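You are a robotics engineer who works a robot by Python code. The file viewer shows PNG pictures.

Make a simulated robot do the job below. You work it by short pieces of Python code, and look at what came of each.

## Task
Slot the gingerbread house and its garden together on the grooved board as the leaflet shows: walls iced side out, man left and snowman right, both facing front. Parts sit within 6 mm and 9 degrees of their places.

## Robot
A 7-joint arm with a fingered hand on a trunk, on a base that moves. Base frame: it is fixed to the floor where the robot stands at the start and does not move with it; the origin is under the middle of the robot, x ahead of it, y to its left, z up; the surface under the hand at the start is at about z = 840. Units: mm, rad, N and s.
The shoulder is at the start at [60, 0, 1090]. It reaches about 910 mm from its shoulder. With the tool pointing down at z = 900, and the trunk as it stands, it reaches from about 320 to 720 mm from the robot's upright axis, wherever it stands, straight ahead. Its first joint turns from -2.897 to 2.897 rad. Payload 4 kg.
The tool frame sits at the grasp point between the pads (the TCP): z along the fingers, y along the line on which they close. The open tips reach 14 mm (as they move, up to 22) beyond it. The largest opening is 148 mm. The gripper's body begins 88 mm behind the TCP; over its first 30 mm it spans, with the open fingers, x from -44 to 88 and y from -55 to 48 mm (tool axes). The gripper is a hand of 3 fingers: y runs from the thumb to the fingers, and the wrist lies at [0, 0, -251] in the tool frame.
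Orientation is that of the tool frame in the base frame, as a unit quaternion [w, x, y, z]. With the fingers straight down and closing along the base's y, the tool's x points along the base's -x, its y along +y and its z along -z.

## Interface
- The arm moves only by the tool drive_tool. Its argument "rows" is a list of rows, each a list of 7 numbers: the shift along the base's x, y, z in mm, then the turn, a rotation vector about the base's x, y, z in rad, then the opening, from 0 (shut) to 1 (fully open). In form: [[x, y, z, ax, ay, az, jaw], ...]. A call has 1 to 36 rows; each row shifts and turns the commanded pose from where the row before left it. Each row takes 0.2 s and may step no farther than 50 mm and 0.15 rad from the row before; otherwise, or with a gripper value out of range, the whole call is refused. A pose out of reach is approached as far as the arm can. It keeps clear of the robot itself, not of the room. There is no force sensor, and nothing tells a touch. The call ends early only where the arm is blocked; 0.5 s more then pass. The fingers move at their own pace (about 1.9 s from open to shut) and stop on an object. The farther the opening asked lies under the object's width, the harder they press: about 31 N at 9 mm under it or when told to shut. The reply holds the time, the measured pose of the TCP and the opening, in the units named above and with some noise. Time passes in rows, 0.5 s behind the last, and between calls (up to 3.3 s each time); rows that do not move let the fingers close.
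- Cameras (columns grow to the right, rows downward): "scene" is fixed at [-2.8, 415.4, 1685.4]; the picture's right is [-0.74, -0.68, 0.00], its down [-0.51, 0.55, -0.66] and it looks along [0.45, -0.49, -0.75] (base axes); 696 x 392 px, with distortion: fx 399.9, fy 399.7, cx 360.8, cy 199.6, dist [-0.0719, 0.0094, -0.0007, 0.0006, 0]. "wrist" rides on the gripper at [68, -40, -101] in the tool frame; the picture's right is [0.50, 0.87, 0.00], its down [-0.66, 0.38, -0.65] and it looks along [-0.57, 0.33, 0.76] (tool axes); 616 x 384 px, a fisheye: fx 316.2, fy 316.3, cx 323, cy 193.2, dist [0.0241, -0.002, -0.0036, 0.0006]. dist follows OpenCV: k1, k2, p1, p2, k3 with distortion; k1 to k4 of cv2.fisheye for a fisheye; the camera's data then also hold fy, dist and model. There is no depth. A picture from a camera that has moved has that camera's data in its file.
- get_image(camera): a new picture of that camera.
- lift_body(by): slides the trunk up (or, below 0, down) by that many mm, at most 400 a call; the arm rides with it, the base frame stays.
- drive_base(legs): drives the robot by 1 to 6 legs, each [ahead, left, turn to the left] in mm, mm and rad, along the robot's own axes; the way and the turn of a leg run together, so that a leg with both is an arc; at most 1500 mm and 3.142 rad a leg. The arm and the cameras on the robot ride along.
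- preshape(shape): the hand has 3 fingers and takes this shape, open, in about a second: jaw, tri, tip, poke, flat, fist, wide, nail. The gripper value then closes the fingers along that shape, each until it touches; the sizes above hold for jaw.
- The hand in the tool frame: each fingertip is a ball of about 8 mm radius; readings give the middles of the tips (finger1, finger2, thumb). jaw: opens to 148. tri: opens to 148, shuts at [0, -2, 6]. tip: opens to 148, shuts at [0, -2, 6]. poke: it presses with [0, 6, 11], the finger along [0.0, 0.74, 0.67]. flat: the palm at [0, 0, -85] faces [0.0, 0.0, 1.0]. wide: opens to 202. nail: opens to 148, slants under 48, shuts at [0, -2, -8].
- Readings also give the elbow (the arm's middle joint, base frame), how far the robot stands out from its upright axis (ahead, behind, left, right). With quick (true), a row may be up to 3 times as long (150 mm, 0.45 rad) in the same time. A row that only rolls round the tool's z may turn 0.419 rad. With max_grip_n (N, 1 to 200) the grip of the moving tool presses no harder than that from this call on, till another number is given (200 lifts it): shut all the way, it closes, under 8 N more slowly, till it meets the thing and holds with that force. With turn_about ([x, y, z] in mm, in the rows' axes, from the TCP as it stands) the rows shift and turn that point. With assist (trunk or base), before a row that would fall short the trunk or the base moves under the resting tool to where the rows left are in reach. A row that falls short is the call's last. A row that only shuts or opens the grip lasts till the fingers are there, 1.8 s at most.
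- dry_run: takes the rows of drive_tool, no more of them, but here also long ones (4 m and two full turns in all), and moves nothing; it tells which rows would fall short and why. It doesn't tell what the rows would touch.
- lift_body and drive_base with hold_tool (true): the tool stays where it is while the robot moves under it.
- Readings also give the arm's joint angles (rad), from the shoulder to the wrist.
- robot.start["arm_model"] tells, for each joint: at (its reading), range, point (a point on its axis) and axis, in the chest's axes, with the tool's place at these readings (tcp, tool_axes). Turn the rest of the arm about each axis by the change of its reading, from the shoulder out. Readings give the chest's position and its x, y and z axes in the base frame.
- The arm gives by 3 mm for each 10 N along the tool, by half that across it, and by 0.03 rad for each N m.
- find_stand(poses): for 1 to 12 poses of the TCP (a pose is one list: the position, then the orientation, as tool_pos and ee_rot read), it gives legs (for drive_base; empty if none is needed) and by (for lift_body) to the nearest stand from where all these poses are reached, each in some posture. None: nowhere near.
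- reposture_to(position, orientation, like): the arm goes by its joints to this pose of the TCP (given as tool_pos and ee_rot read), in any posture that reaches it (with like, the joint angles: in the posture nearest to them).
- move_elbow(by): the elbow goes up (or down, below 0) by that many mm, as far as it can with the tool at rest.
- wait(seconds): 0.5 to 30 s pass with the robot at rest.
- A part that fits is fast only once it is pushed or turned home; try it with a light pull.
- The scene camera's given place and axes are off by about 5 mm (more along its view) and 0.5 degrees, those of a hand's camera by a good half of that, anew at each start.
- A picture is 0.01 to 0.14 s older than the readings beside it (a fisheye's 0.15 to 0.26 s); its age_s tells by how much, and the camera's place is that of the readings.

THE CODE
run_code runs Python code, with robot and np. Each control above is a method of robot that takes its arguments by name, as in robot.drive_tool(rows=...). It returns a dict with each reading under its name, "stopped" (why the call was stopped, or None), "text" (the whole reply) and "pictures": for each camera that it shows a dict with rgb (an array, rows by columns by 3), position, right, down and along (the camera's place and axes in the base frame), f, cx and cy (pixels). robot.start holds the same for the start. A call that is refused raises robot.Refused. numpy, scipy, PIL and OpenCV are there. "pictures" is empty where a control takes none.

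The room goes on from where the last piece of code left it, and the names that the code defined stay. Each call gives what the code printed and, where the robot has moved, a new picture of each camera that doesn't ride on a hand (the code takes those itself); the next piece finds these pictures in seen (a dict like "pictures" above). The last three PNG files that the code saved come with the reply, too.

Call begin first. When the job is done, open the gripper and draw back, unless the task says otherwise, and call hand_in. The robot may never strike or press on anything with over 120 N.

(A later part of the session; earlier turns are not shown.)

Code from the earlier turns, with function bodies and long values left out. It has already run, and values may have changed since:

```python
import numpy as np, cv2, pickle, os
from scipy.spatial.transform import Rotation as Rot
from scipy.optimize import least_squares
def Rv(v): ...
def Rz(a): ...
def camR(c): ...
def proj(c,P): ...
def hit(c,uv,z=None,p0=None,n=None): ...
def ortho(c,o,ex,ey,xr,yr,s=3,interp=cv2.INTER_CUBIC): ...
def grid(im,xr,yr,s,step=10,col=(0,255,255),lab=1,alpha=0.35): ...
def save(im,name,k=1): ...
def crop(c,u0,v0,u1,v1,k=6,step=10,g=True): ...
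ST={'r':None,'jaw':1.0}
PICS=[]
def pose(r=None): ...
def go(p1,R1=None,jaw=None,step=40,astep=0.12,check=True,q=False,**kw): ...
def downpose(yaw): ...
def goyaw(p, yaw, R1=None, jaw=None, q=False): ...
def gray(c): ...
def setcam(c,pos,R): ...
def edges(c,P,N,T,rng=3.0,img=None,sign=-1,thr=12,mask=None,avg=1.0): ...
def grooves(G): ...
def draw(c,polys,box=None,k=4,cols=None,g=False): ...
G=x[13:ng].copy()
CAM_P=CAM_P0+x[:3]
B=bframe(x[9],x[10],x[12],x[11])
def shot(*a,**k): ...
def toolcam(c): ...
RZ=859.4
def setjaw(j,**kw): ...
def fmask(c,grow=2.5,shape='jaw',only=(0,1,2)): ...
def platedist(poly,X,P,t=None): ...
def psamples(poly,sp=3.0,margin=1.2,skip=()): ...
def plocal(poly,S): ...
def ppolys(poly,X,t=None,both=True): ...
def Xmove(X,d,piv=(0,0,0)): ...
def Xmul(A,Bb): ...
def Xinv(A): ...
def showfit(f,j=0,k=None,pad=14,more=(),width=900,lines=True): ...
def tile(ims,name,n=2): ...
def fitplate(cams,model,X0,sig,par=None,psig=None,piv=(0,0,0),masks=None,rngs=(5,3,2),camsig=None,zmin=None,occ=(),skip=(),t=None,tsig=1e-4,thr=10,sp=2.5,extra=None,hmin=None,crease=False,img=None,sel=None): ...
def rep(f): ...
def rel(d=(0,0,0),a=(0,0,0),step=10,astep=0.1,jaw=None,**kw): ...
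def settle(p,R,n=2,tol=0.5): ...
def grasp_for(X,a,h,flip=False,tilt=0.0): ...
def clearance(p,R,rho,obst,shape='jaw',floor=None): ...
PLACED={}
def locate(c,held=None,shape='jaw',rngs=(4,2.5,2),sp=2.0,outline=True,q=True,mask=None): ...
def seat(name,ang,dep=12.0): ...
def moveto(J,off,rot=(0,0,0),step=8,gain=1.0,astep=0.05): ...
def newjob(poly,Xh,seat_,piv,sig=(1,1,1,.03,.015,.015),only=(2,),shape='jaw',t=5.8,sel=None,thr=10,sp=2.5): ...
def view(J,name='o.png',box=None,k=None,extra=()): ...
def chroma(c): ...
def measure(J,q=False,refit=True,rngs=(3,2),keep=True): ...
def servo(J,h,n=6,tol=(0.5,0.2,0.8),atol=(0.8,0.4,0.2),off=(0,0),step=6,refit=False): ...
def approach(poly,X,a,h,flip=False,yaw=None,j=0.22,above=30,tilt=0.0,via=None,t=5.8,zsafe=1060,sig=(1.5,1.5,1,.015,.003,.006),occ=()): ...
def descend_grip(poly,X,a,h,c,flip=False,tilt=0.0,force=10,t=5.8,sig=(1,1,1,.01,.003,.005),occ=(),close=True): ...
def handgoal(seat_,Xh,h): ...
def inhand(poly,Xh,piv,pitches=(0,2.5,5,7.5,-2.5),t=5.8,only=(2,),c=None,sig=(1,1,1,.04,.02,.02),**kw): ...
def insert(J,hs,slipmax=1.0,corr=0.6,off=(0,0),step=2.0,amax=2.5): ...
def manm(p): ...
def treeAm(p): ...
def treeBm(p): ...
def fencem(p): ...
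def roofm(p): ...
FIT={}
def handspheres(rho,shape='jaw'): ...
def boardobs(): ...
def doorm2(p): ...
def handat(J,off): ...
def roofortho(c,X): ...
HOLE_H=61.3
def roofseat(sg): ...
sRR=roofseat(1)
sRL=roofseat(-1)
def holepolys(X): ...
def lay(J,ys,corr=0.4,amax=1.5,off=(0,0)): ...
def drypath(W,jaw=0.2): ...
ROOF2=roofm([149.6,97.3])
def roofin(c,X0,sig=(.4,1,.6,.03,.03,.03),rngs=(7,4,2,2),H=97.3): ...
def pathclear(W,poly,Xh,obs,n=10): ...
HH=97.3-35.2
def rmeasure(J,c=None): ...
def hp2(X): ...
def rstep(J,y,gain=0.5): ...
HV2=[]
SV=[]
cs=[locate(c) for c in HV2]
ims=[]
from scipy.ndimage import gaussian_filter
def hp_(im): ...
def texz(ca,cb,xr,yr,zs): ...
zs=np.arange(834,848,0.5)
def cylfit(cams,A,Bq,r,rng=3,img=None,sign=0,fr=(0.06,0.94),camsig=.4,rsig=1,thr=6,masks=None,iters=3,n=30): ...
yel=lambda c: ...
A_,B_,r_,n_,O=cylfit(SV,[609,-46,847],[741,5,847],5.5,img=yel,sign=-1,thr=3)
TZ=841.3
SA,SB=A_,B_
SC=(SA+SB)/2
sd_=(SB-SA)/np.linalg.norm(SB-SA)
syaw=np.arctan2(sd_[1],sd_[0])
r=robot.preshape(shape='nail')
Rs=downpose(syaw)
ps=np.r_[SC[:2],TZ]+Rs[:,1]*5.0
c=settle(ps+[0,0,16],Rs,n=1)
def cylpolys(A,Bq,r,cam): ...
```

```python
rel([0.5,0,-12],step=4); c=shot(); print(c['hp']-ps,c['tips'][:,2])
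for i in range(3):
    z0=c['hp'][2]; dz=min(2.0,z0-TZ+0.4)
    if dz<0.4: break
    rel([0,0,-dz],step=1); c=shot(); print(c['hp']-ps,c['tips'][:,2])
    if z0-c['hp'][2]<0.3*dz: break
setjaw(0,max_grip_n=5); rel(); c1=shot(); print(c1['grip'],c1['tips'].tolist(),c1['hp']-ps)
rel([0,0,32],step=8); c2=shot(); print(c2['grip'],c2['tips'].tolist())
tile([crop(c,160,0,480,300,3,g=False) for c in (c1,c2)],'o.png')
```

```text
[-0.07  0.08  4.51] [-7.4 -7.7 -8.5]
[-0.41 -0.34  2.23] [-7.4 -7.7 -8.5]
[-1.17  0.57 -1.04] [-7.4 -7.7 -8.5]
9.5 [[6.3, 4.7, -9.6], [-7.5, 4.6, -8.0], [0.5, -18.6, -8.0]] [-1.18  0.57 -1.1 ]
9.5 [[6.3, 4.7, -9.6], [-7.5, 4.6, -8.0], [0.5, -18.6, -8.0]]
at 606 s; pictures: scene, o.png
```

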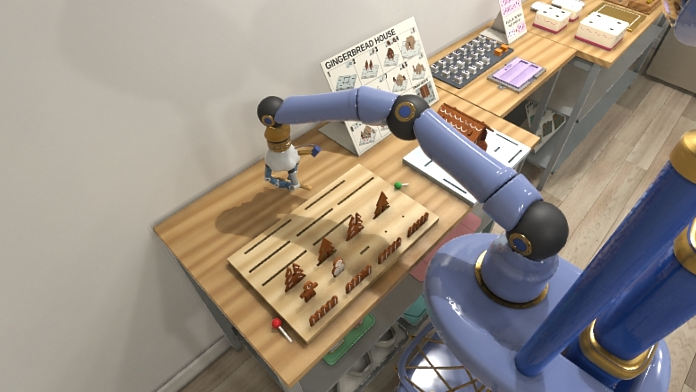

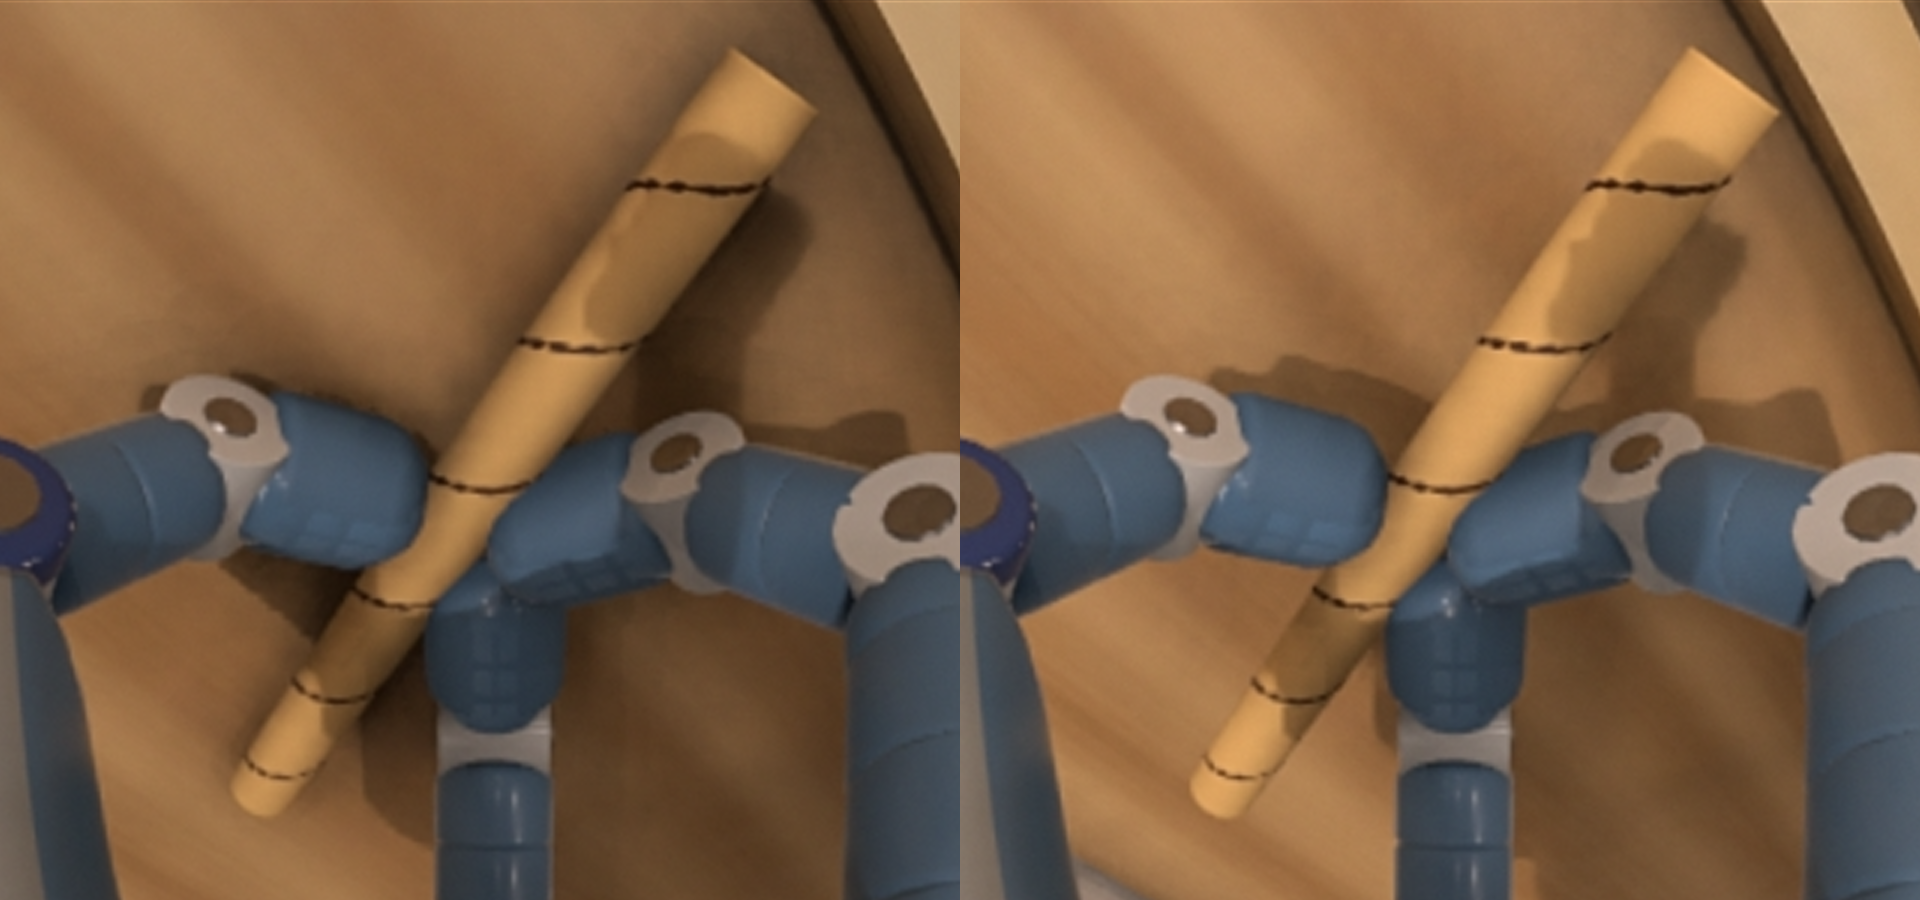

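```python
Hh=(c1['hp'],c1['hR']); a_h=Hh[1].T@(SA-Hh[0]); b_h=Hh[1].T@(SB-Hh[0]); print(a_h,b_h)
rel([-40,0,70],step=15)
goyaw([520,-200,1030],0.1,q=True)
goyaw([400,-380,1030],-0.04)
c=shot(); tc=toolcam(c)
A0=np.array([a_h[0],-7,a_h[2]]); B0=np.array([b_h[0],-7,b_h[2]])
chro=lambda c:c['rgb'].astype(float)@np.array([-1,0,1.])
A1,B1,r1,n1,O=cylfit([tc],A0,B0,5.45,rng=5,img=chro,sign=1,thr=8,masks=[fmask(c,shape='nail')],camsig=.01,rsig=.02); print(A1,B1,r1,n1)
save(draw(tc,cylpolys(A1,B1,r1,tc),(160,0,480,300),3.3),'o.png')
```

```text
[69.88 -6.09 -6.45] [-71.64  -5.81  -6.62]
t=611 pos [ 399.6 -376.9 1031.5] w 9.6 q [ 1.58  0.57  1.31  1.83 -0.59  1.22 -1.62] 
[69.88 -7.13 -9.28] [-71.63  -9.77 -10.26] 5.455888972439976 [31]
at 611 s; pictures: scene, o.png
```

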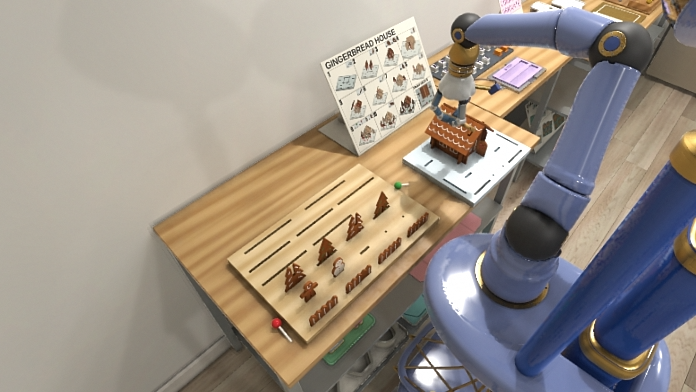

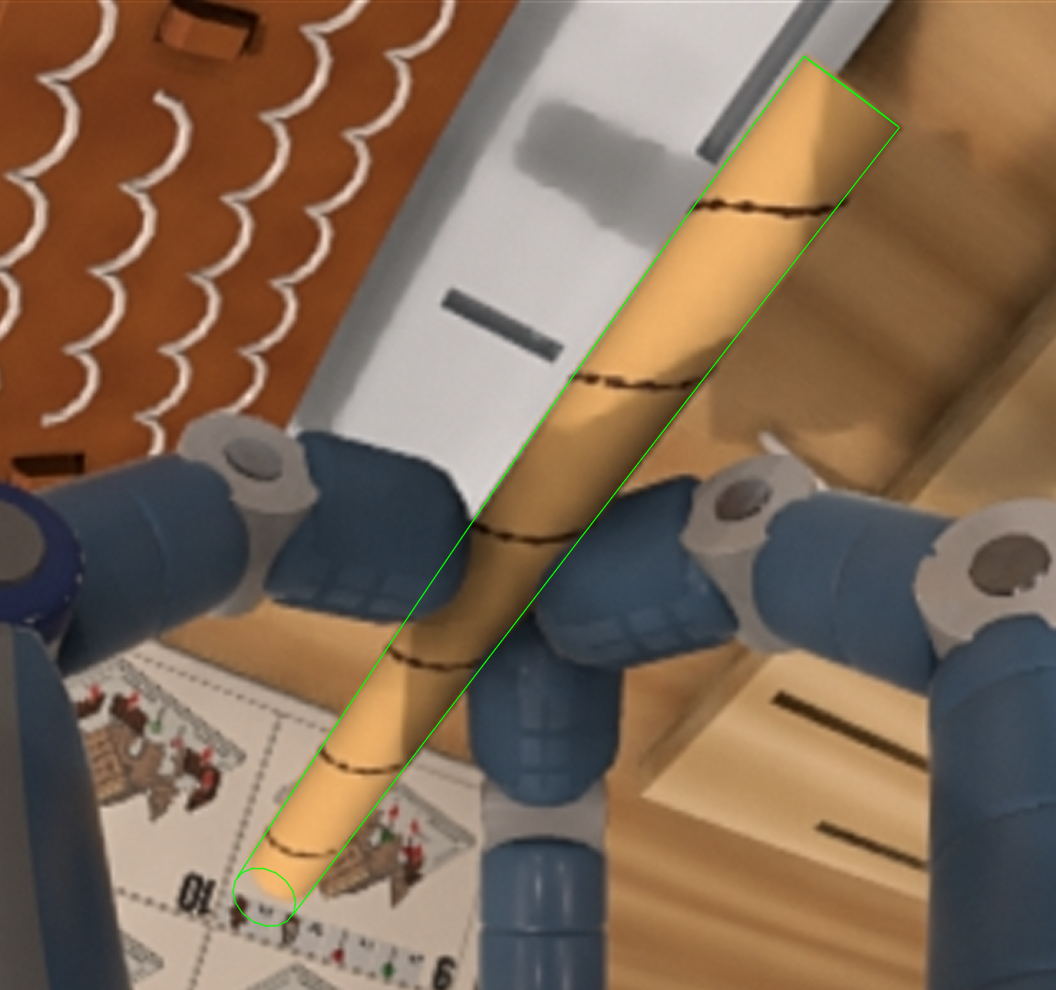

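```python
def onz(P,z): return CAM_P+(P-CAM_P)*(z-CAM_P[2])/(P[2]-CAM_P[2])
A2=onz(A1,-6.6); B2=onz(B1,-6.8); d_=(B2-A2)/np.linalg.norm(B2-A2); A2=A2+d_*(69.9-A2[0])/d_[0]; B2=A2+d_*141.5; print(A2,B2)
Mh=(A2+B2)/2; ex=-d_; ez=np.array([0,0,1.]); ez-=ex*(ez@ex); ez/=np.linalg.norm(ez); Xs=(Mh,np.c_[ex,np.cross(ez,ex),ez])
ridge=np.array([0.5,45.6,126.8]); Rr=B[1]@np.c_[[0,-1,0],[-1,0,0],[0,0,-1.]]
def stickhand(h): return Xmul((B[0]+B[1]@(ridge+[0,0,h]),Rr),Xinv(Xs))
def stickerr():
    c=shot(); m=fmask(c,shape='nail'); tc=toolcam(c)
    uv=proj(tc,np.linspace(A2,B2,30))
    for u in uv: cv2.circle(m,(int(u[0]),int(u[1])),24,1,-1)
    cc=locate(c,mask=m,sp=1.0); Hh=(cc['hp'],cc['hR']); e=[B[1].T@(Hh[0]+Hh[1]@P-B[0]) for P in (A2,B2)]; print('ends (board)',e,cc['loc']['x'][:3],cc['loc']['n']); return cc,e
H=stickhand(25); go(H[0],H[1],step=15); cc,e=stickerr()
H=stickhand(8); rel(H[0]-cc['hp'],Rot.from_matrix(H[1]@cc['hR'].T).as_rotvec(),step=4); cc,e=stickerr()
W_=[cc['hp']+cc['hR']@P for P in (A2,B2)]
tile([draw(cc,cylpolys(W_[0],W_[1],5.6,cc)+ppolys(*boardobs()['roofL'])+ppolys(*boardobs()['roofR']),(160,0,480,300),3,cols=[(0,255,0)]*4+[(255,0,255)]*4),crop(cc,160,0,480,300,3,g=False)],'o.png')
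print(clearance(*stickhand(2.5),15,boardobs(),shape='nail'))
```

```text
[69.9  -6.19 -6.6 ] [-71.58  -8.56  -6.79]
t=614 pos [ 419.8 -485.6 1003.2] w 9.6 q [ 1.46  0.79  1.13  1.53 -0.72  1.29 -1.79] 
ends (board) [array([  3.4 , -24.37, 151.66]), array([  4.54, 117.13, 152.1 ])] [-0.12  0.38  1.35] 61
ends (board) [array([  0.49, -24.27, 133.94]), array([  0.42, 117.23, 134.49])] [ 0.45 -0.39  0.62] 68
{'roofR': -2.8, 'roofL': 2.3, 'front': 21.2, 'back': 23.1, 'wallR': 54.4}
at 616 s; pictures: scene, o.png
```

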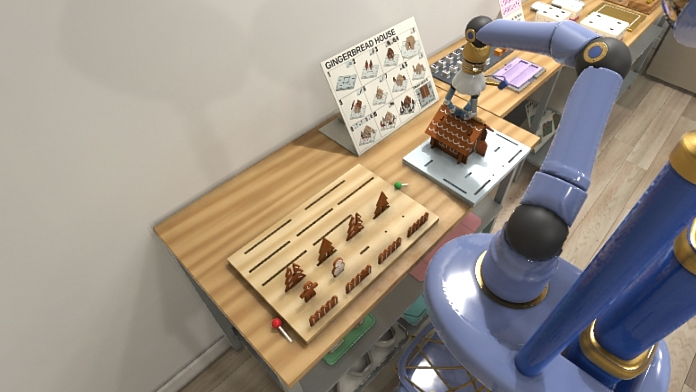

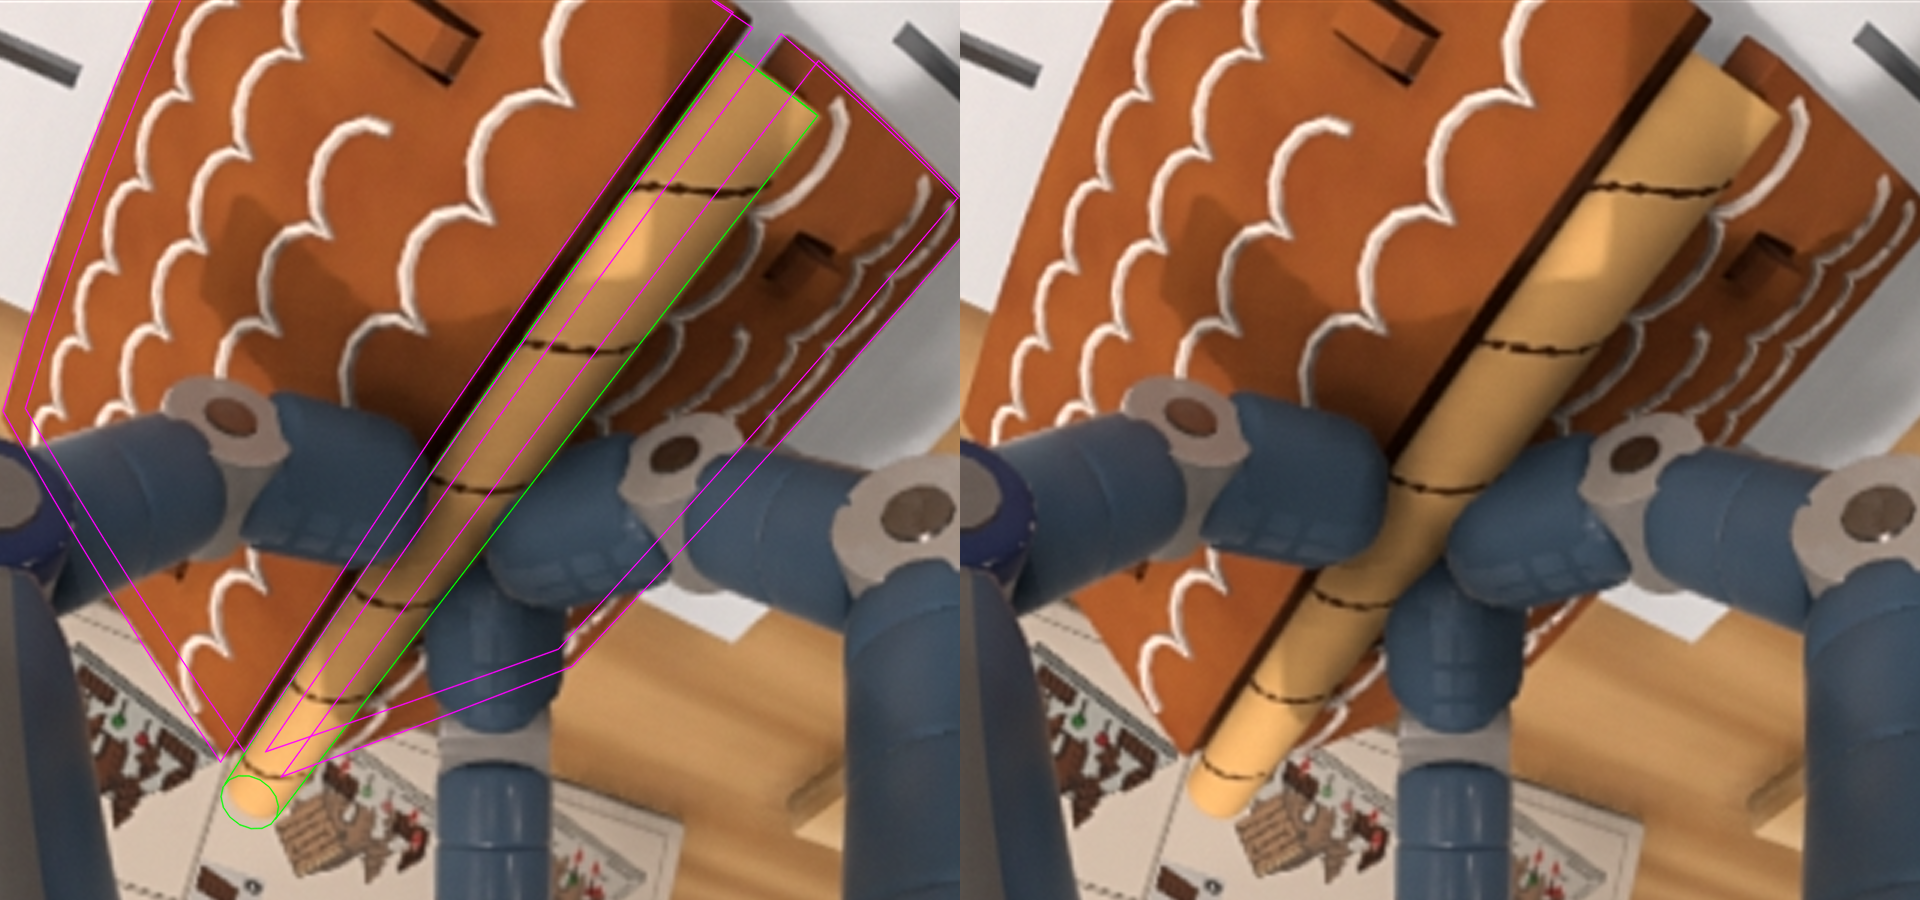

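```python
rel(B[1]@[0,-0.6,-4.8],step=1.5); cc,e=stickerr()
setjaw(0.2); c1=shot()
rel([0,0,30],step=6); c2=shot()
tile([crop(c,160,0,480,300,3,g=False) for c in (c1,c2)],'o.png')
```

```text
ends (board) [array([  1.14, -25.43, 130.94]), array([  1.13, 116.06, 131.59])] [ 0.03 -0.17  0.07] 69
at 621 s; pictures: scene, o.png
```

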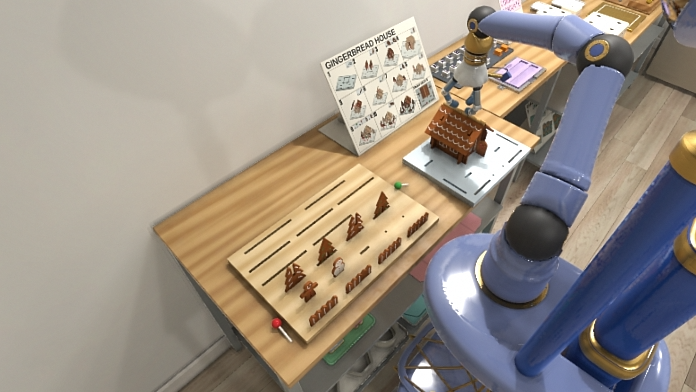

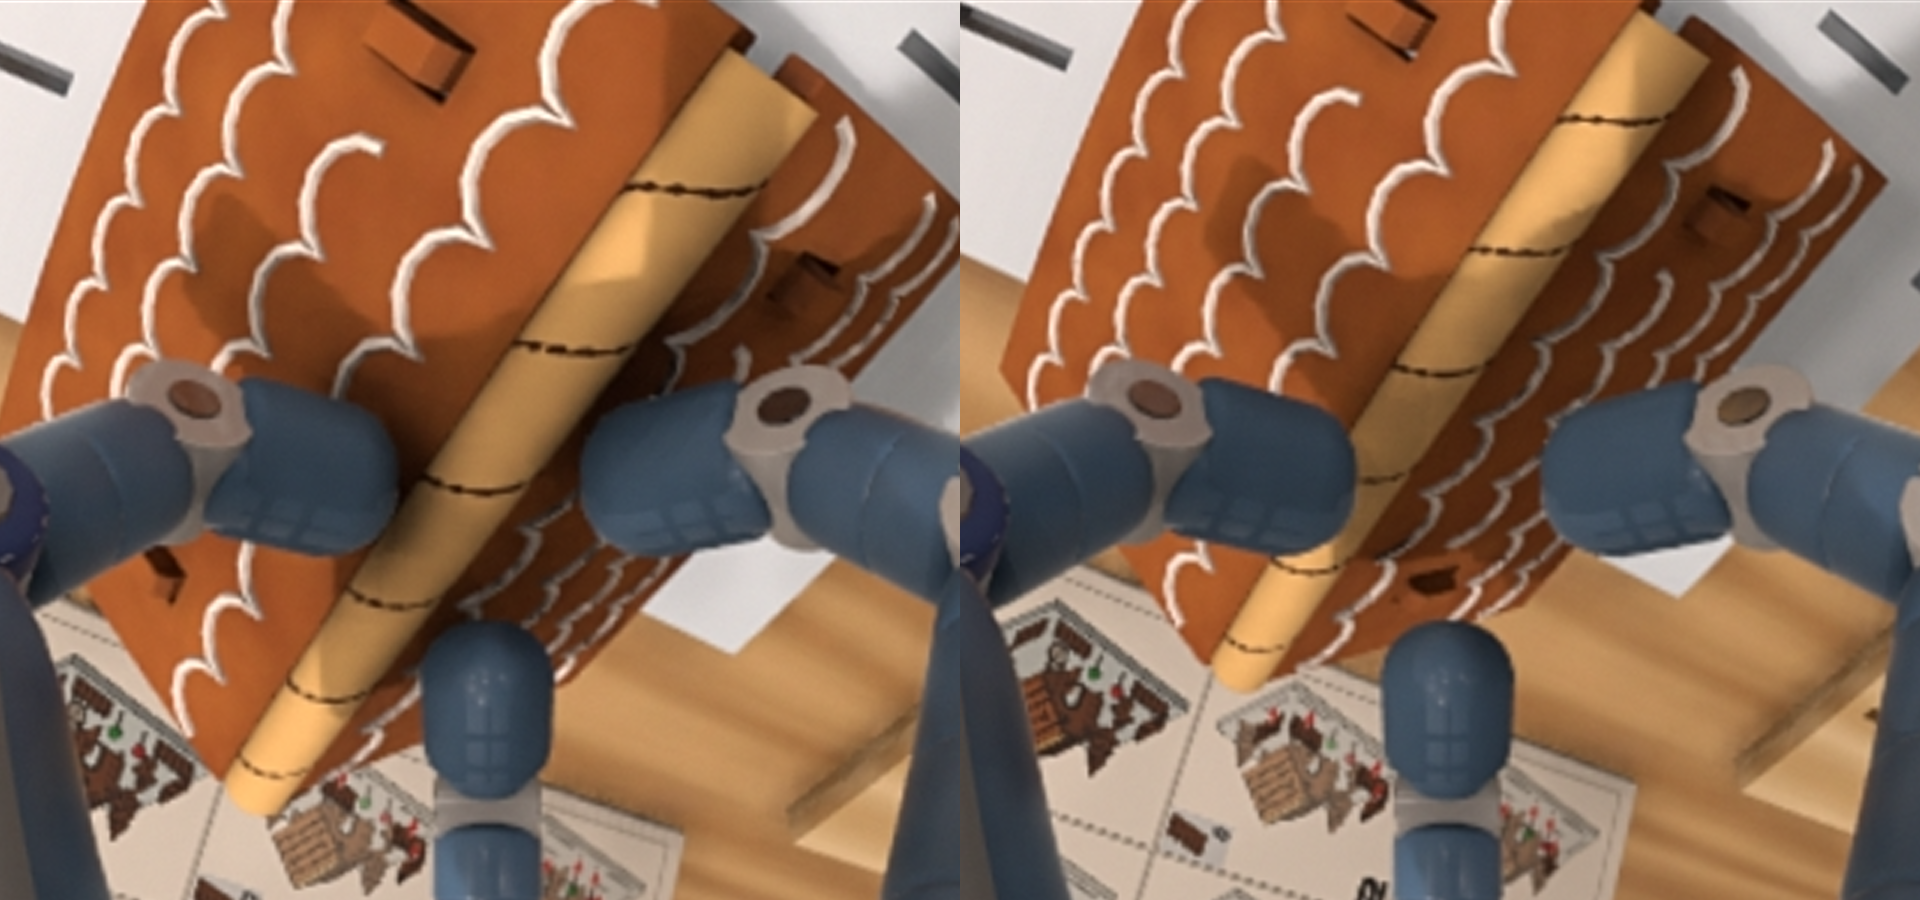

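```python
rel([0,0,35],step=15)
r=robot.preshape(shape='jaw'); ST['r']=r; ST['jaw']=1
PLACED['roofR']=(ROOF2,Xmul(Xmul(sRR,(np.array([0,0,HOLE_H-HH]),np.eye(3))),(np.array([0.5,-0.4,-1.3]),np.eye(3))))
PLACED['stick']=(np.array([(-71,-5.5),(71,-5.5),(71,5.5),(-71,5.5)]),(ridge,Rz(np.pi/2)))
TREEA=treeAm([35,12.3,31.3,17.2,40,26.27,13.3,65.9,20.3,8.85,89,7.9,50.3]); TREEB=treeBm([30.9,17.5,27.8,26.2,13.2,54,20.1,94.3,7.9,40.1])
RACK={k:(f['poly'],f['X']) for k,f in FIT.items() if k in ('snow','man','tA1','tA2','tB1','tB2','f1','f2','f3','f4')}
def others(k): return {n:v for n,v in RACK.items() if n!=k}
obs=boardobs()
for k,fl in [('tA1',False),('tA1',True),('tA2',True)]:
  for tl in (-15,0,15):
    p,R=grasp_for(RACK[k][1],0,43,flip=fl,tilt=np.radians(tl)); print(k,fl,tl,clearance(p,R,23,others(k),floor=RZ))
for nm,ang,fl in [('treeL',np.pi,True),('treeR',np.pi,False)]:
  for tl in (-15,0,15):
    p,R=grasp_for(Xmul(B,seat(nm,ang)),0,43,flip=fl,tilt=np.radians(tl)); print(nm,tl,R[:,2],list(clearance(p,R,12,obs).items())[0],list(clearance(p,R,19,obs).items())[0])
```

```text
tA1 False -15 {'floor': 17.9, 'tB2': 31.0, 'snow': 45.6, 'tB1': 51.5, 'f2': 56.6}
tA1 False 0 {'floor': 23.0, 'tB1': 43.5, 'tB2': 43.7, 'f2': 57.4, 'snow': 74.1}
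tA1 False 15 {'floor': 17.9, 'tB1': 31.0, 'tB2': 51.9, 'f2': 56.4, 'f3': 86.7}
tA1 True -15 {'floor': 17.8, 'tB2': 31.4, 'snow': 38.1, 'tB1': 51.3, 'f3': 66.9}
tA1 True 0 {'floor': 23.0, 'tB1': 43.3, 'tB2': 43.9, 'snow': 52.4, 'f2': 72.1}
tA1 True 15 {'floor': 17.8, 'tB1': 30.6, 'tB2': 52.0, 'f2': 67.3, 'snow': 68.6}
tA2 True -15 {'floor': 17.9, 'man': 21.0, 'snow': 51.2, 'tB2': 51.7, 'f4': 68.5}
tA2 True 0 {'man': 22.0, 'floor': 23.0, 'snow': 36.1, 'tB2': 43.6, 'f4': 71.6}
tA2 True 15 {'floor': 17.9, 'man': 21.0, 'snow': 22.1, 'tB2': 31.0, 'f3': 68.7}
treeL -15 [ 0.01  0.26 -0.97] ('roofL', -9.8) ('roofL', -10.5)
treeL 0 [ 0.  0. -1.] ('roofL', 4.6) ('roofL', 0.9)
treeL 15 [-0.01 -0.26 -0.97] ('roofL', 16.7) ('roofL', 12.9)
treeR -15 [ 0.01  0.26 -0.97] ('roofR', 15.3) ('roofR', 11.4)
treeR 0 [ 0.  0. -1.] ('roofR', 3.7) ('roofR', 0.1)
treeR 15 [-0.01 -0.26 -0.97] ('roofR', -10.5) ('roofR', -10.5)
at 623 s; pictures: scene
```

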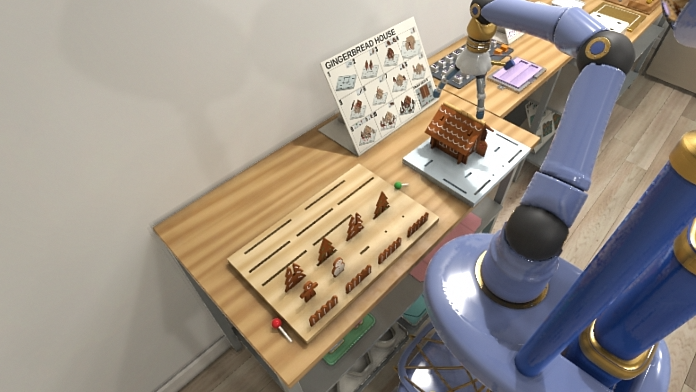

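```python
def pickup(k,poly,a,h,flip=False,tilt=0.0,yaw=None,via=None,force=10,j=0.2,above=None,zsafe=1040,goff=0.0,lift=110):
    X=RACK[k][1]; top=poly[:,1].max(); above=above or (top-h+22)
    c,f=approach(poly,X,a,h,flip=flip,tilt=tilt,yaw=yaw,j=j,above=above,via=via,zsafe=zsafe,sig=(.8,1,.6,.008,.003,.006),t=5.75,occ=list(others(k).values()))
    Xf=f['X']
    if goff: Xg=Xmove(Xf,[0,goff*(-1 if flip else 1),0,0,0,0])
    Xh,c=descend_grip(poly,Xf,a,h,c,flip=flip,tilt=tilt,force=force,t=5.75,sig=(.7,1,.6,.008,.003,.005),occ=list(others(k).values()))
    rel([0,0,18],step=3); c2=shot(); rel([0,0,lift],step=20)
    RACK.pop(k); return Xh,c,c2
TL=np.radians(-10)
Xh,c1,c2=pickup('tA1',TREEA,0,43,tilt=TL,via=[([400,-250,1050],-1.0)],lift=130)
sT=seat('treeL',0); H=handgoal(sT,Xh,12+45); print(H[0])
goyaw([330,-340,1040],-np.pi/2,H[1],q=True); go([325,-375,950],H[1],step=20)
f=inhand(TREEA,Xh,(0,0,43),t=5.75,sp=1.8,sig=(.7,1,.7,.04,.02,.03))
tile([showfit(f,width=800),draw(toolcam(c2),ppolys(TREEA,Xh),(200,20,460,280),3)],'o.png')
```

```text
d [ 0.89 -0.46 -0.39] [-0.04 -0.13 -0.03] sd [0.31 0.18 0.47] [0.13 0.13 0.14] par [] [0.] t 5.75 n [65] med 0.09
grip point off [ 0.38 -0.39  0.48] n [47] 0.15
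grip 5.7 [[6.2, 4.3, 4.7], [-7.5, 5.2, 4.6], [0.1, -11.7, 5.8]]
[ 443.44 -366.97  953.85]
t=646 pos [ 324.3 -373.7  948.2] w 5.4 q [ 1.21  0.2   0.64  2.27 -0.44  0.67 -0.2 ] 
in hand (array([0.85, 4.72, 0.39]), array([ 4.86, -0.47,  0.09])) good 42 of [45] 0.05 sd [0.44 0.19 0.65] [0.2  0.75 0.23]
at 646 s; pictures: scene, o.png
```

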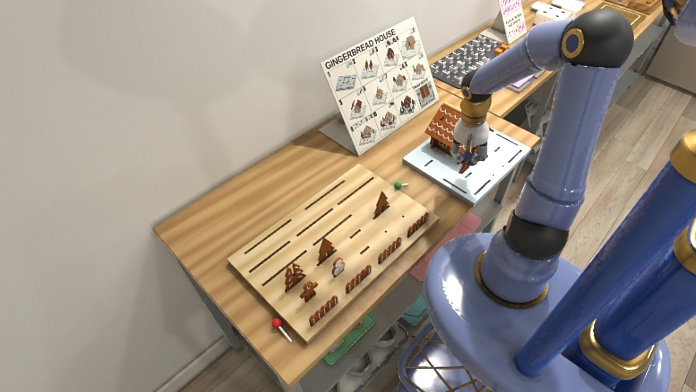

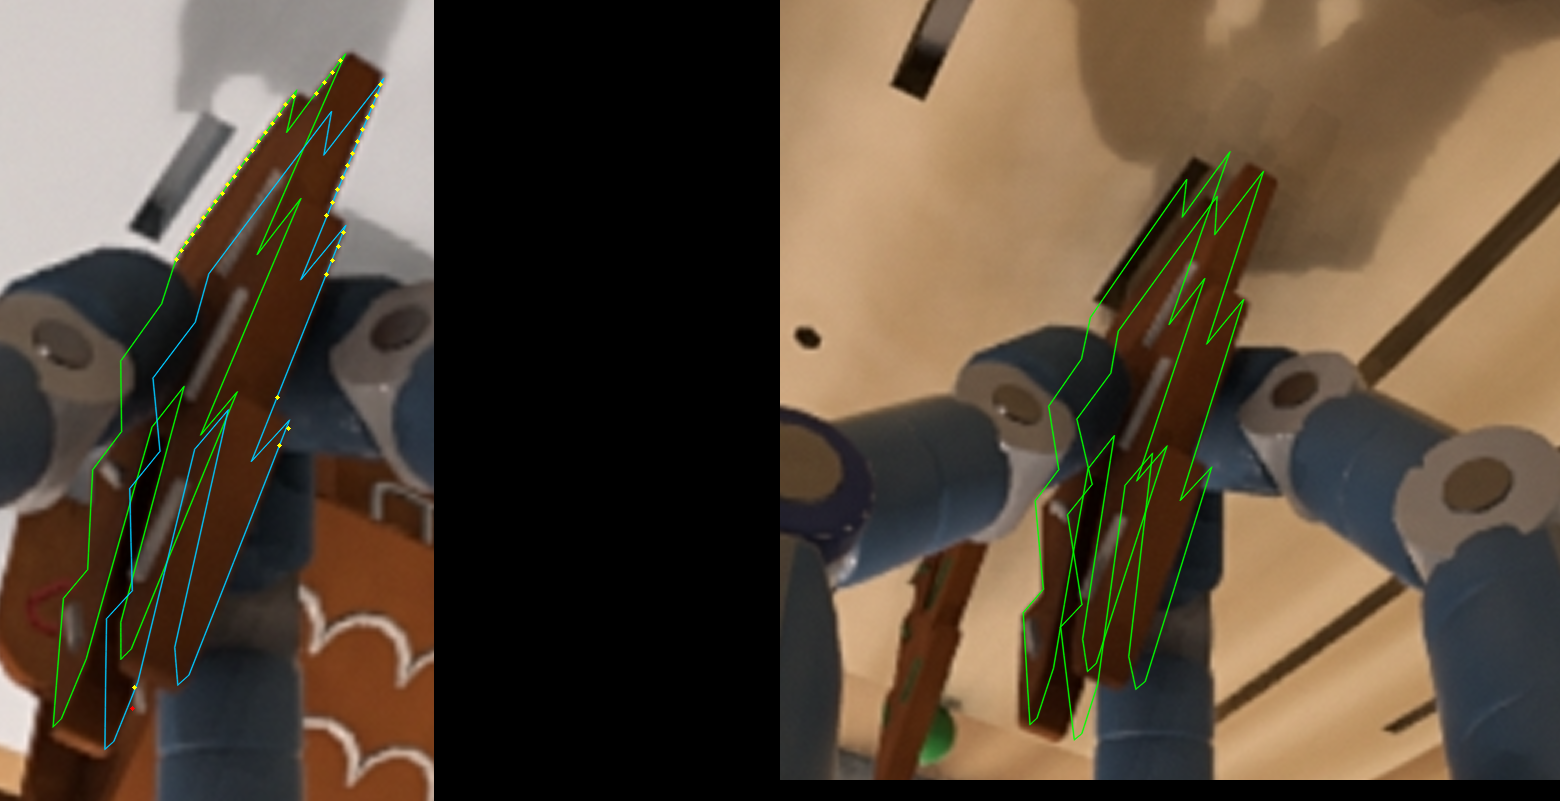

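```python
srcf=open('lib6.py').read()
srcf=srcf.replace("            O.append(tuple(","""            Pl=np.array(poly,float); e1=Pl-np.roll(Pl,1,0); e2=np.roll(Pl,-1,0)-Pl; n1=np.c_[e1[:,1],-e1[:,0]]; n2=np.c_[e2[:,1],-e2[:,0]]
            n1/=np.linalg.norm(n1,axis=1)[:,None]; n2/=np.linalg.norm(n2,axis=1)[:,None]; Cl=((np.array(c['position'])-X[0])@X[1])[[0,2]]-Pl
            vs=np.where((e1[:,0]*e2[:,1]-e1[:,1]*e2[:,0]>0)&((n1*Cl).sum(1)*(n2*Cl).sum(1)<0))[0]
            if len(vs):
                S=np.c_[np.repeat(vs,3),np.zeros(3*len(vs))]; side=np.tile([-.4,0,.4],len(vs)); P=pworld(poly,X,S,side,t)[0]
                nb=np.c_[Cl[vs,1],-Cl[vs,0]]; nb/=np.linalg.norm(nb,axis=1)[:,None]; nb*=np.sign((nb*(n1+n2)[vs]).sum(1))[:,None]; nb=np.repeat(nb,3,0)
                N=np.c_[nb[:,0],np.zeros(len(nb)),nb[:,1]]@X[1].T; T=np.tile(X[1][:,1],(len(nb),1))
                ok=~occluded(poly,X,c['position'],P+N*1.0,t)&~occluded(poly,X,c['position'],P+N*1.0+(P-c['position'])*.5,t)
                if zmin is not None: ok&=P[:,2]>zmin
                if hmin is not None: ok&=Pl[S[:,0].astype(int),1]>hmin
                if sel: ok&=sel(plocal(poly,S)[0])
                for op,oX in occ: ok&=~occluded(op,oX,c['position'],P,grow=1.0)
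                idx=np.where(ok)[0]
                if len(idx):
                    i,uv,nn,b=edges(c,P[idx],N[idx],T[idx],rg,img=img(c),sign=1,thr=thr,mask=masks[j],avg=.5)
                    oo.append((S[idx[i]],side[idx[i]],uv,nn,np.clip(b/35,0.3,1)))
            O.append(tuple(""")
open('lib6b.py','w').write(srcf); exec(srcf)
c=PICS[-1]; f0=f
f=inhand(TREEA,Xh,(0,0,43),t=5.75,sp=1.8,sig=(.7,1,.7,.04,.02,.03),c=c,pitches=(4.8,))
def treeA2(p): q=[p[0],p[1],31.3,17.2,40,26.27,13.3,65.9,20.3,8.85,89,7.9,50.3]; return treeAm(q)
f2=fitplate([toolcam(c)],treeA2,f['X'],[.5,.5,.5,.02,.015,.02],[35,12.3],[1,.3],piv=(0,0,43),rngs=(3,2),masks=[fmask(c,only=(2,))],t=5.75,sp=1.5); rep(f2)
tile([showfit(f,width=900),showfit(f2,width=900)],'o.png')
```

```text
in hand (array([0.21, 4.63, 0.64]), array([ 4.95, -0.43,  0.25])) good 49 of [53] 0.10 sd [0.2 0.1 0.3] [0.09 0.32 0.13]
d [-0.01 -0.03  0.09] [ 0.03 -0.23 -0.11] sd [0.18 0.09 0.26] [0.09 0.28 0.13] par [34.2  12.08] [0.42 0.23 0.  ] t 5.75 n [61] med 0.08
at 646 s; pictures: o.png
```

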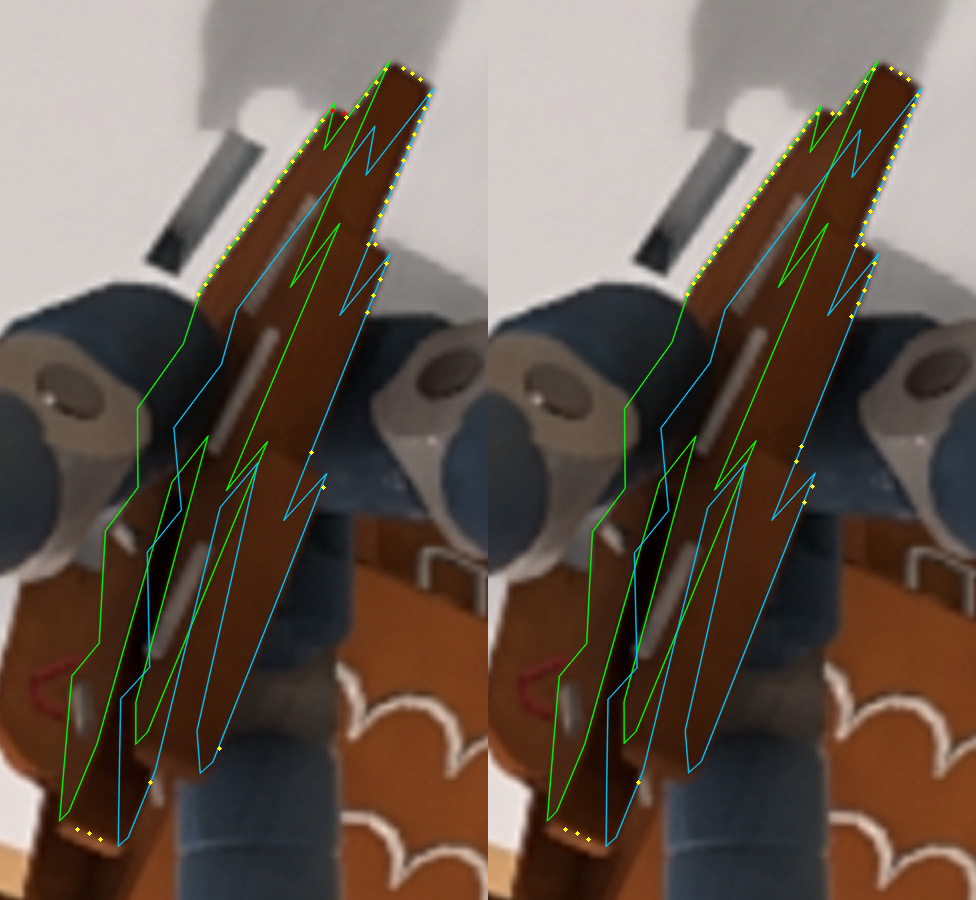

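```python
import glob
J=newjob(f2['poly'],f2['X'],sT,(0,0,43),t=5.75,sp=1.5)
print(f2['poly'].round(1).tolist())
p0,R0=pose(); print(p0)
for hh in (0,14,32,60):
    H=handat(J,[0,0,hh]); print(hh,H[0],clearance(H[0],H[1],14,boardobs()),clearance(H[0],H[1],22,boardobs()))
H=handat(J,[0,0,32])
def partclear(W,poly,Xh,obs,n=12):
    p0,R0=pose(); m=1e9; mh=1e9
    q=np.array([[a,0,h] for a,h in poly]); q=np.vstack([q,plocal(poly,psamples(poly,4))[0]])
    for p1,R1 in W:
        a=Rot.from_matrix(R1@R0.T).as_rotvec()
        for t in np.linspace(0,1,n):
            Hh=(p0+(p1-p0)*t,Rv(a*t)@R0); Xw=Xmul(Hh,Xh); P=Xw[0]+q@Xw[1].T
            m=min(m,min(platedist(pp,XX,P).min() for pp,XX in obs.values())-3); mh=min(mh,min(clearance(Hh[0],Hh[1],14,obs).values()))
        p0,R0=np.array(p1),R1
    return round(m,1),mh
W=[(np.array([p0[0],H[0][1]+10,max(p0[2],H[0][2]+20)]),H[1]),(H[0]+[0,10,20],H[1]),H]
print(partclear(W,J.poly,J.Xh,boardobs())); drypath(W,0)
```

```text
[[17.1, 0.0], [17.1, 12.1], [31.3, 12.1], [17.2, 40.0], [26.3, 40.0], [13.3, 65.9], [20.3, 65.9], [8.8, 89.0], [6.8, 89.0], [4.0, 83.3], [4.0, 50.3], [-4.0, 50.3], [-4.0, 83.3], [-6.8, 89.0], [-8.8, 89.0], [-20.3, 65.9], [-13.3, 65.9], [-26.3, 40.0], [-17.2, 40.0], [-31.3, 12.1], [-17.1, 12.1], [-17.1, 0.0]]
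[ 324.4 -373.7  948.3]
0 [ 443.05 -367.14  896.  ] {'roofL': 9.7, 'back': 20.3, 'wallL': 31.6, 'front': 61.1, 'stick': 84.5} {'roofL': 5.6, 'back': 17.3, 'wallL': 27.7, 'front': 59.6, 'stick': 80.4}
14 [ 443.05 -367.14  910.  ] {'roofL': 16.3, 'back': 27.9, 'wallL': 35.9, 'front': 63.7, 'stick': 80.4} {'roofL': 11.5, 'back': 23.7, 'wallL': 33.0, 'front': 61.2, 'stick': 75.4}
32 [ 443.05 -367.14  928.  ] {'roofL': 23.2, 'back': 37.6, 'wallL': 44.8, 'front': 67.7, 'stick': 76.6} {'roofL': 17.3, 'back': 32.3, 'wallL': 40.5, 'front': 63.9, 'stick': 71.8}
60 [ 443.05 -367.14  956.  ] {'roofL': 37.5, 'back': 50.7, 'wallL': 56.3, 'front': 74.4, 'stick': 76.4} {'roofL': 33.4, 'back': 44.2, 'wallL': 50.2, 'front': 70.0, 'stick': 72.0}
(np.float64(14.8), 23.2)
rows [1, 2, 3]
every row is in reach
at 646 s; pictures: scene
```

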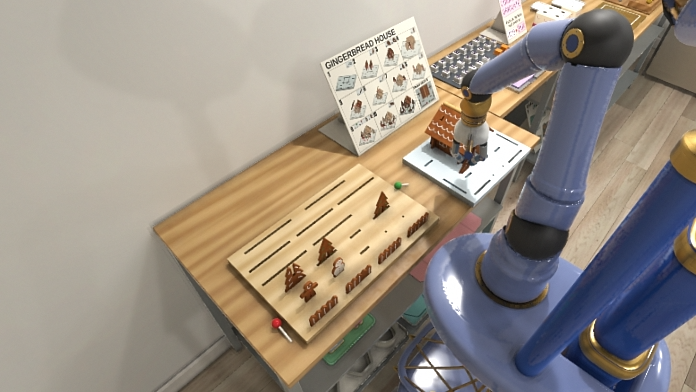

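```python
for p,R in W: go(p,R,step=12,q=True)
measure(J); view(J)
```

```text
off [-0.93  0.43 34.09] [-0.01  0.1   0.24] | slip [-0.23  0.04  0.15] [0.23 0.25 0.33] n 79 0.11 | loc [-0.3   0.18  0.28] 67 0.07
at 651 s; pictures: scene, o.png
```

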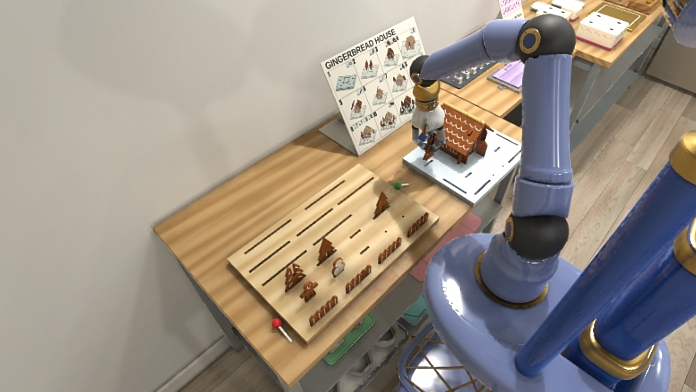

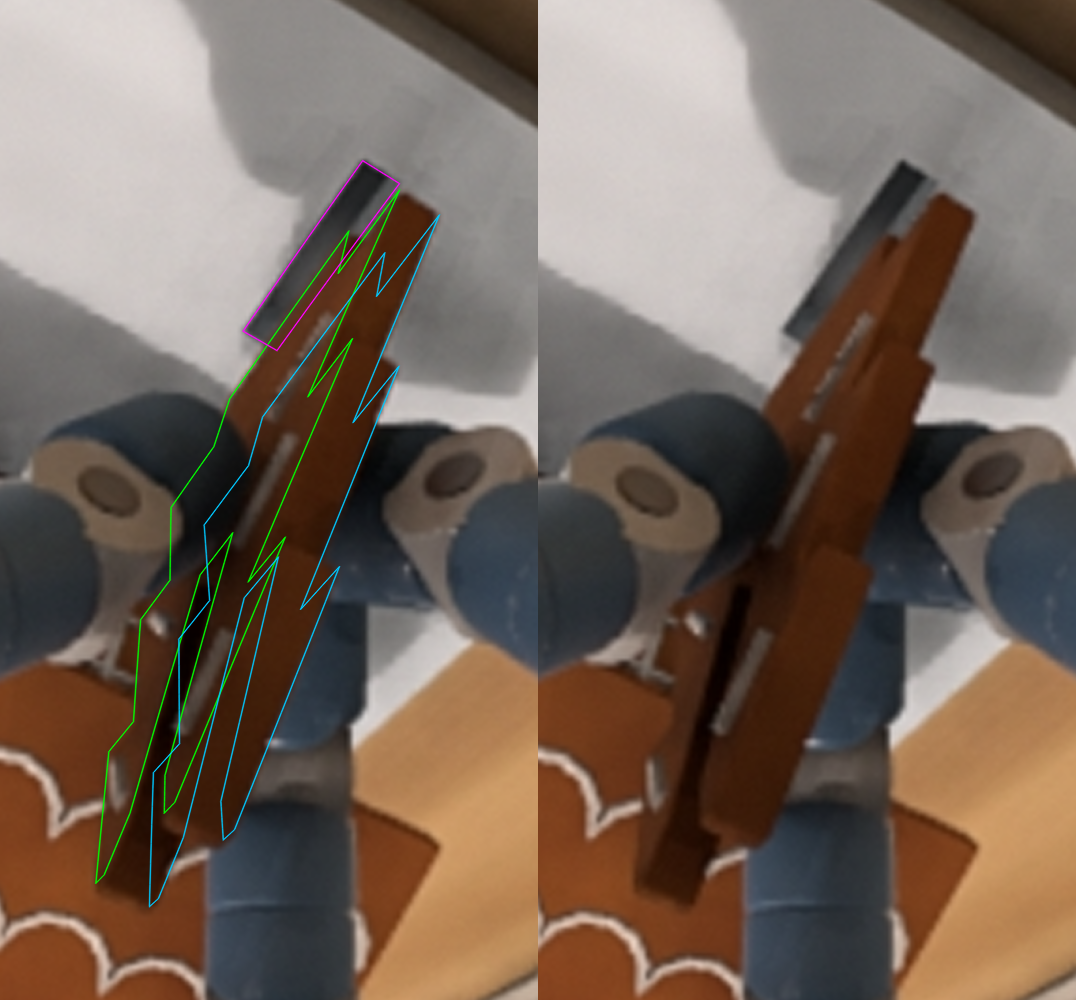

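```python
print(grooves(G)['treeL'])
J.img=chroma
moveto(J,[0,0,18]); measure(J)
print(servo(J,14.5,tol=(0.4,0.2,0.8),atol=(0.8,0.5,0.4))); measure(J,keep=False); view(J)
```

```text
(np.float64(-121.73797839880322), np.float64(60.35924617107117), np.float64(37.239363527634936), 0)
off [ 0.71 -0.2  18.61] [-0.09  0.19  0.36] | slip [-0.18 -0.12  0.51] [-0.07  0.06  0.12] n 85 0.15 | loc [ 0.51  0.76 -0.01] 65 0.07
off [ 0.72 -0.13 14.31] [-0.08  0.2   0.36] | slip [0. 0. 0.] [0. 0. 0.] n 85 0.15 | loc [-0.55  0.74  0.9 ] 64 0.06
off [-0.81 -0.18 14.06] [-0.03  0.14 -0.11] | slip [0. 0. 0.] [0. 0. 0.] n 85 0.15 | loc [-0.37  0.46  0.9 ] 66 0.09
off [-0.76 -0.15 13.87] [-0.03  0.15 -0.12] | slip [0. 0. 0.] [0. 0. 0.] n 85 0.15 | loc [-0.32  0.4   0.67] 66 0.07
off [ 0.68 -0.14 14.57] [-0.03  0.16 -0.12] | slip [0. 0. 0.] [0. 0. 0.] n 85 0.15 | loc [0.3  0.63 0.55] 65 0.06
off [-0.74 -0.07 15.23] [-0.05  0.16 -0.12] | slip [0. 0. 0.] [0. 0. 0.] n 85 0.15 | loc [-0.81  0.94  1.18] 65 0.07
off [-0.17 -0.53 14.56] [-0.07  0.19 -0.11] | slip [0. 0. 0.] [0. 0. 0.] n 85 0.15 | loc [-0.36  0.37  1.21] 65 0.08
False
off [-0.18 -0.49 14.58] [-0.07  0.18 -0.11] | slip [ 0.32  0.08 -0.05] [ 0.02 -0.44 -0.21] n 84 0.09 | loc [-0.36  0.4   1.22] 65 0.07
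at 660 s; pictures: scene, o.png
```

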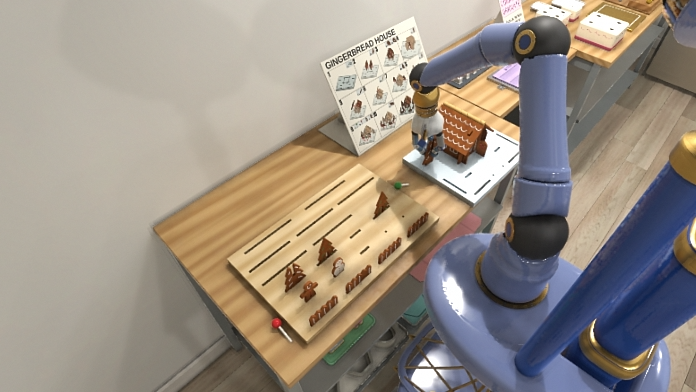

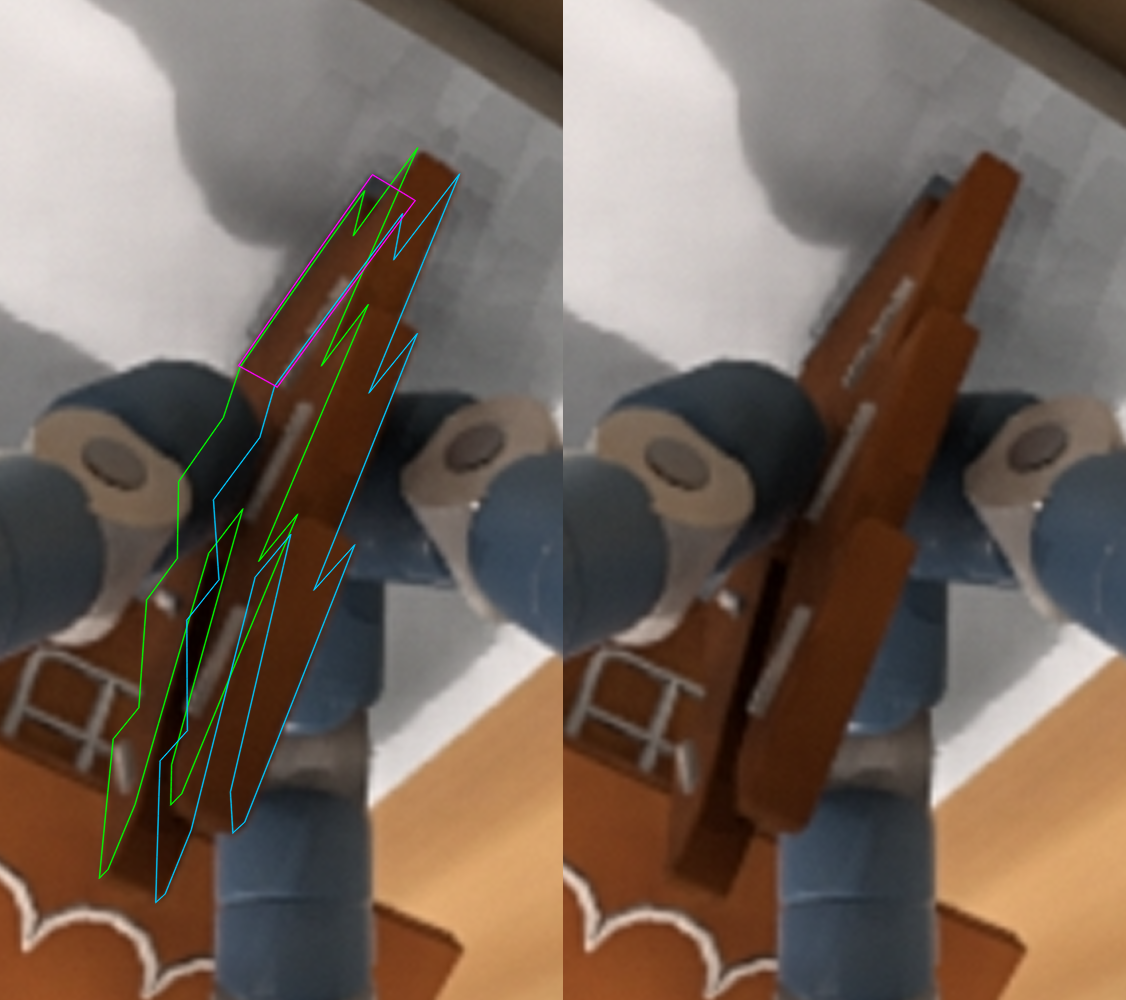

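```python
print(servo(J,14.2,tol=(0.8,0.2,1.0),atol=(0.8,0.5,0.4))); measure(J,keep=False)
ok=insert(J,[9.7],corr=0.3,slipmax=0.8); print(ok); view(J)
```

```text
off [-0.18 -0.49 14.58] [-0.07  0.18 -0.11] | slip [0. 0. 0.] [0. 0. 0.] n 84 0.09 | loc [-0.36  0.39  1.22] 65 0.08
off [ 0.24 -0.03 14.19] [-0.07  0.18 -0.13] | slip [0. 0. 0.] [0. 0. 0.] n 84 0.09 | loc [-0.35  0.37  1.23] 65 0.06
True
off [ 0.23 -0.03 14.19] [-0.07  0.18 -0.13] | slip [0.21 0.04 0.01] [ 0.01 -0.36 -0.08] n 83 0.10 | loc [-0.35  0.33  1.23] 65 0.07
off [0.88 0.88 9.74] [-0.04  0.21 -0.14] | slip [ 0.29 -0.48 -0.04] [-0.65 -0.43 -0.03] n 59 0.11 | loc [0.63 0.02 0.71] 66 0.07
True
at 664 s; pictures: scene, o.png
```

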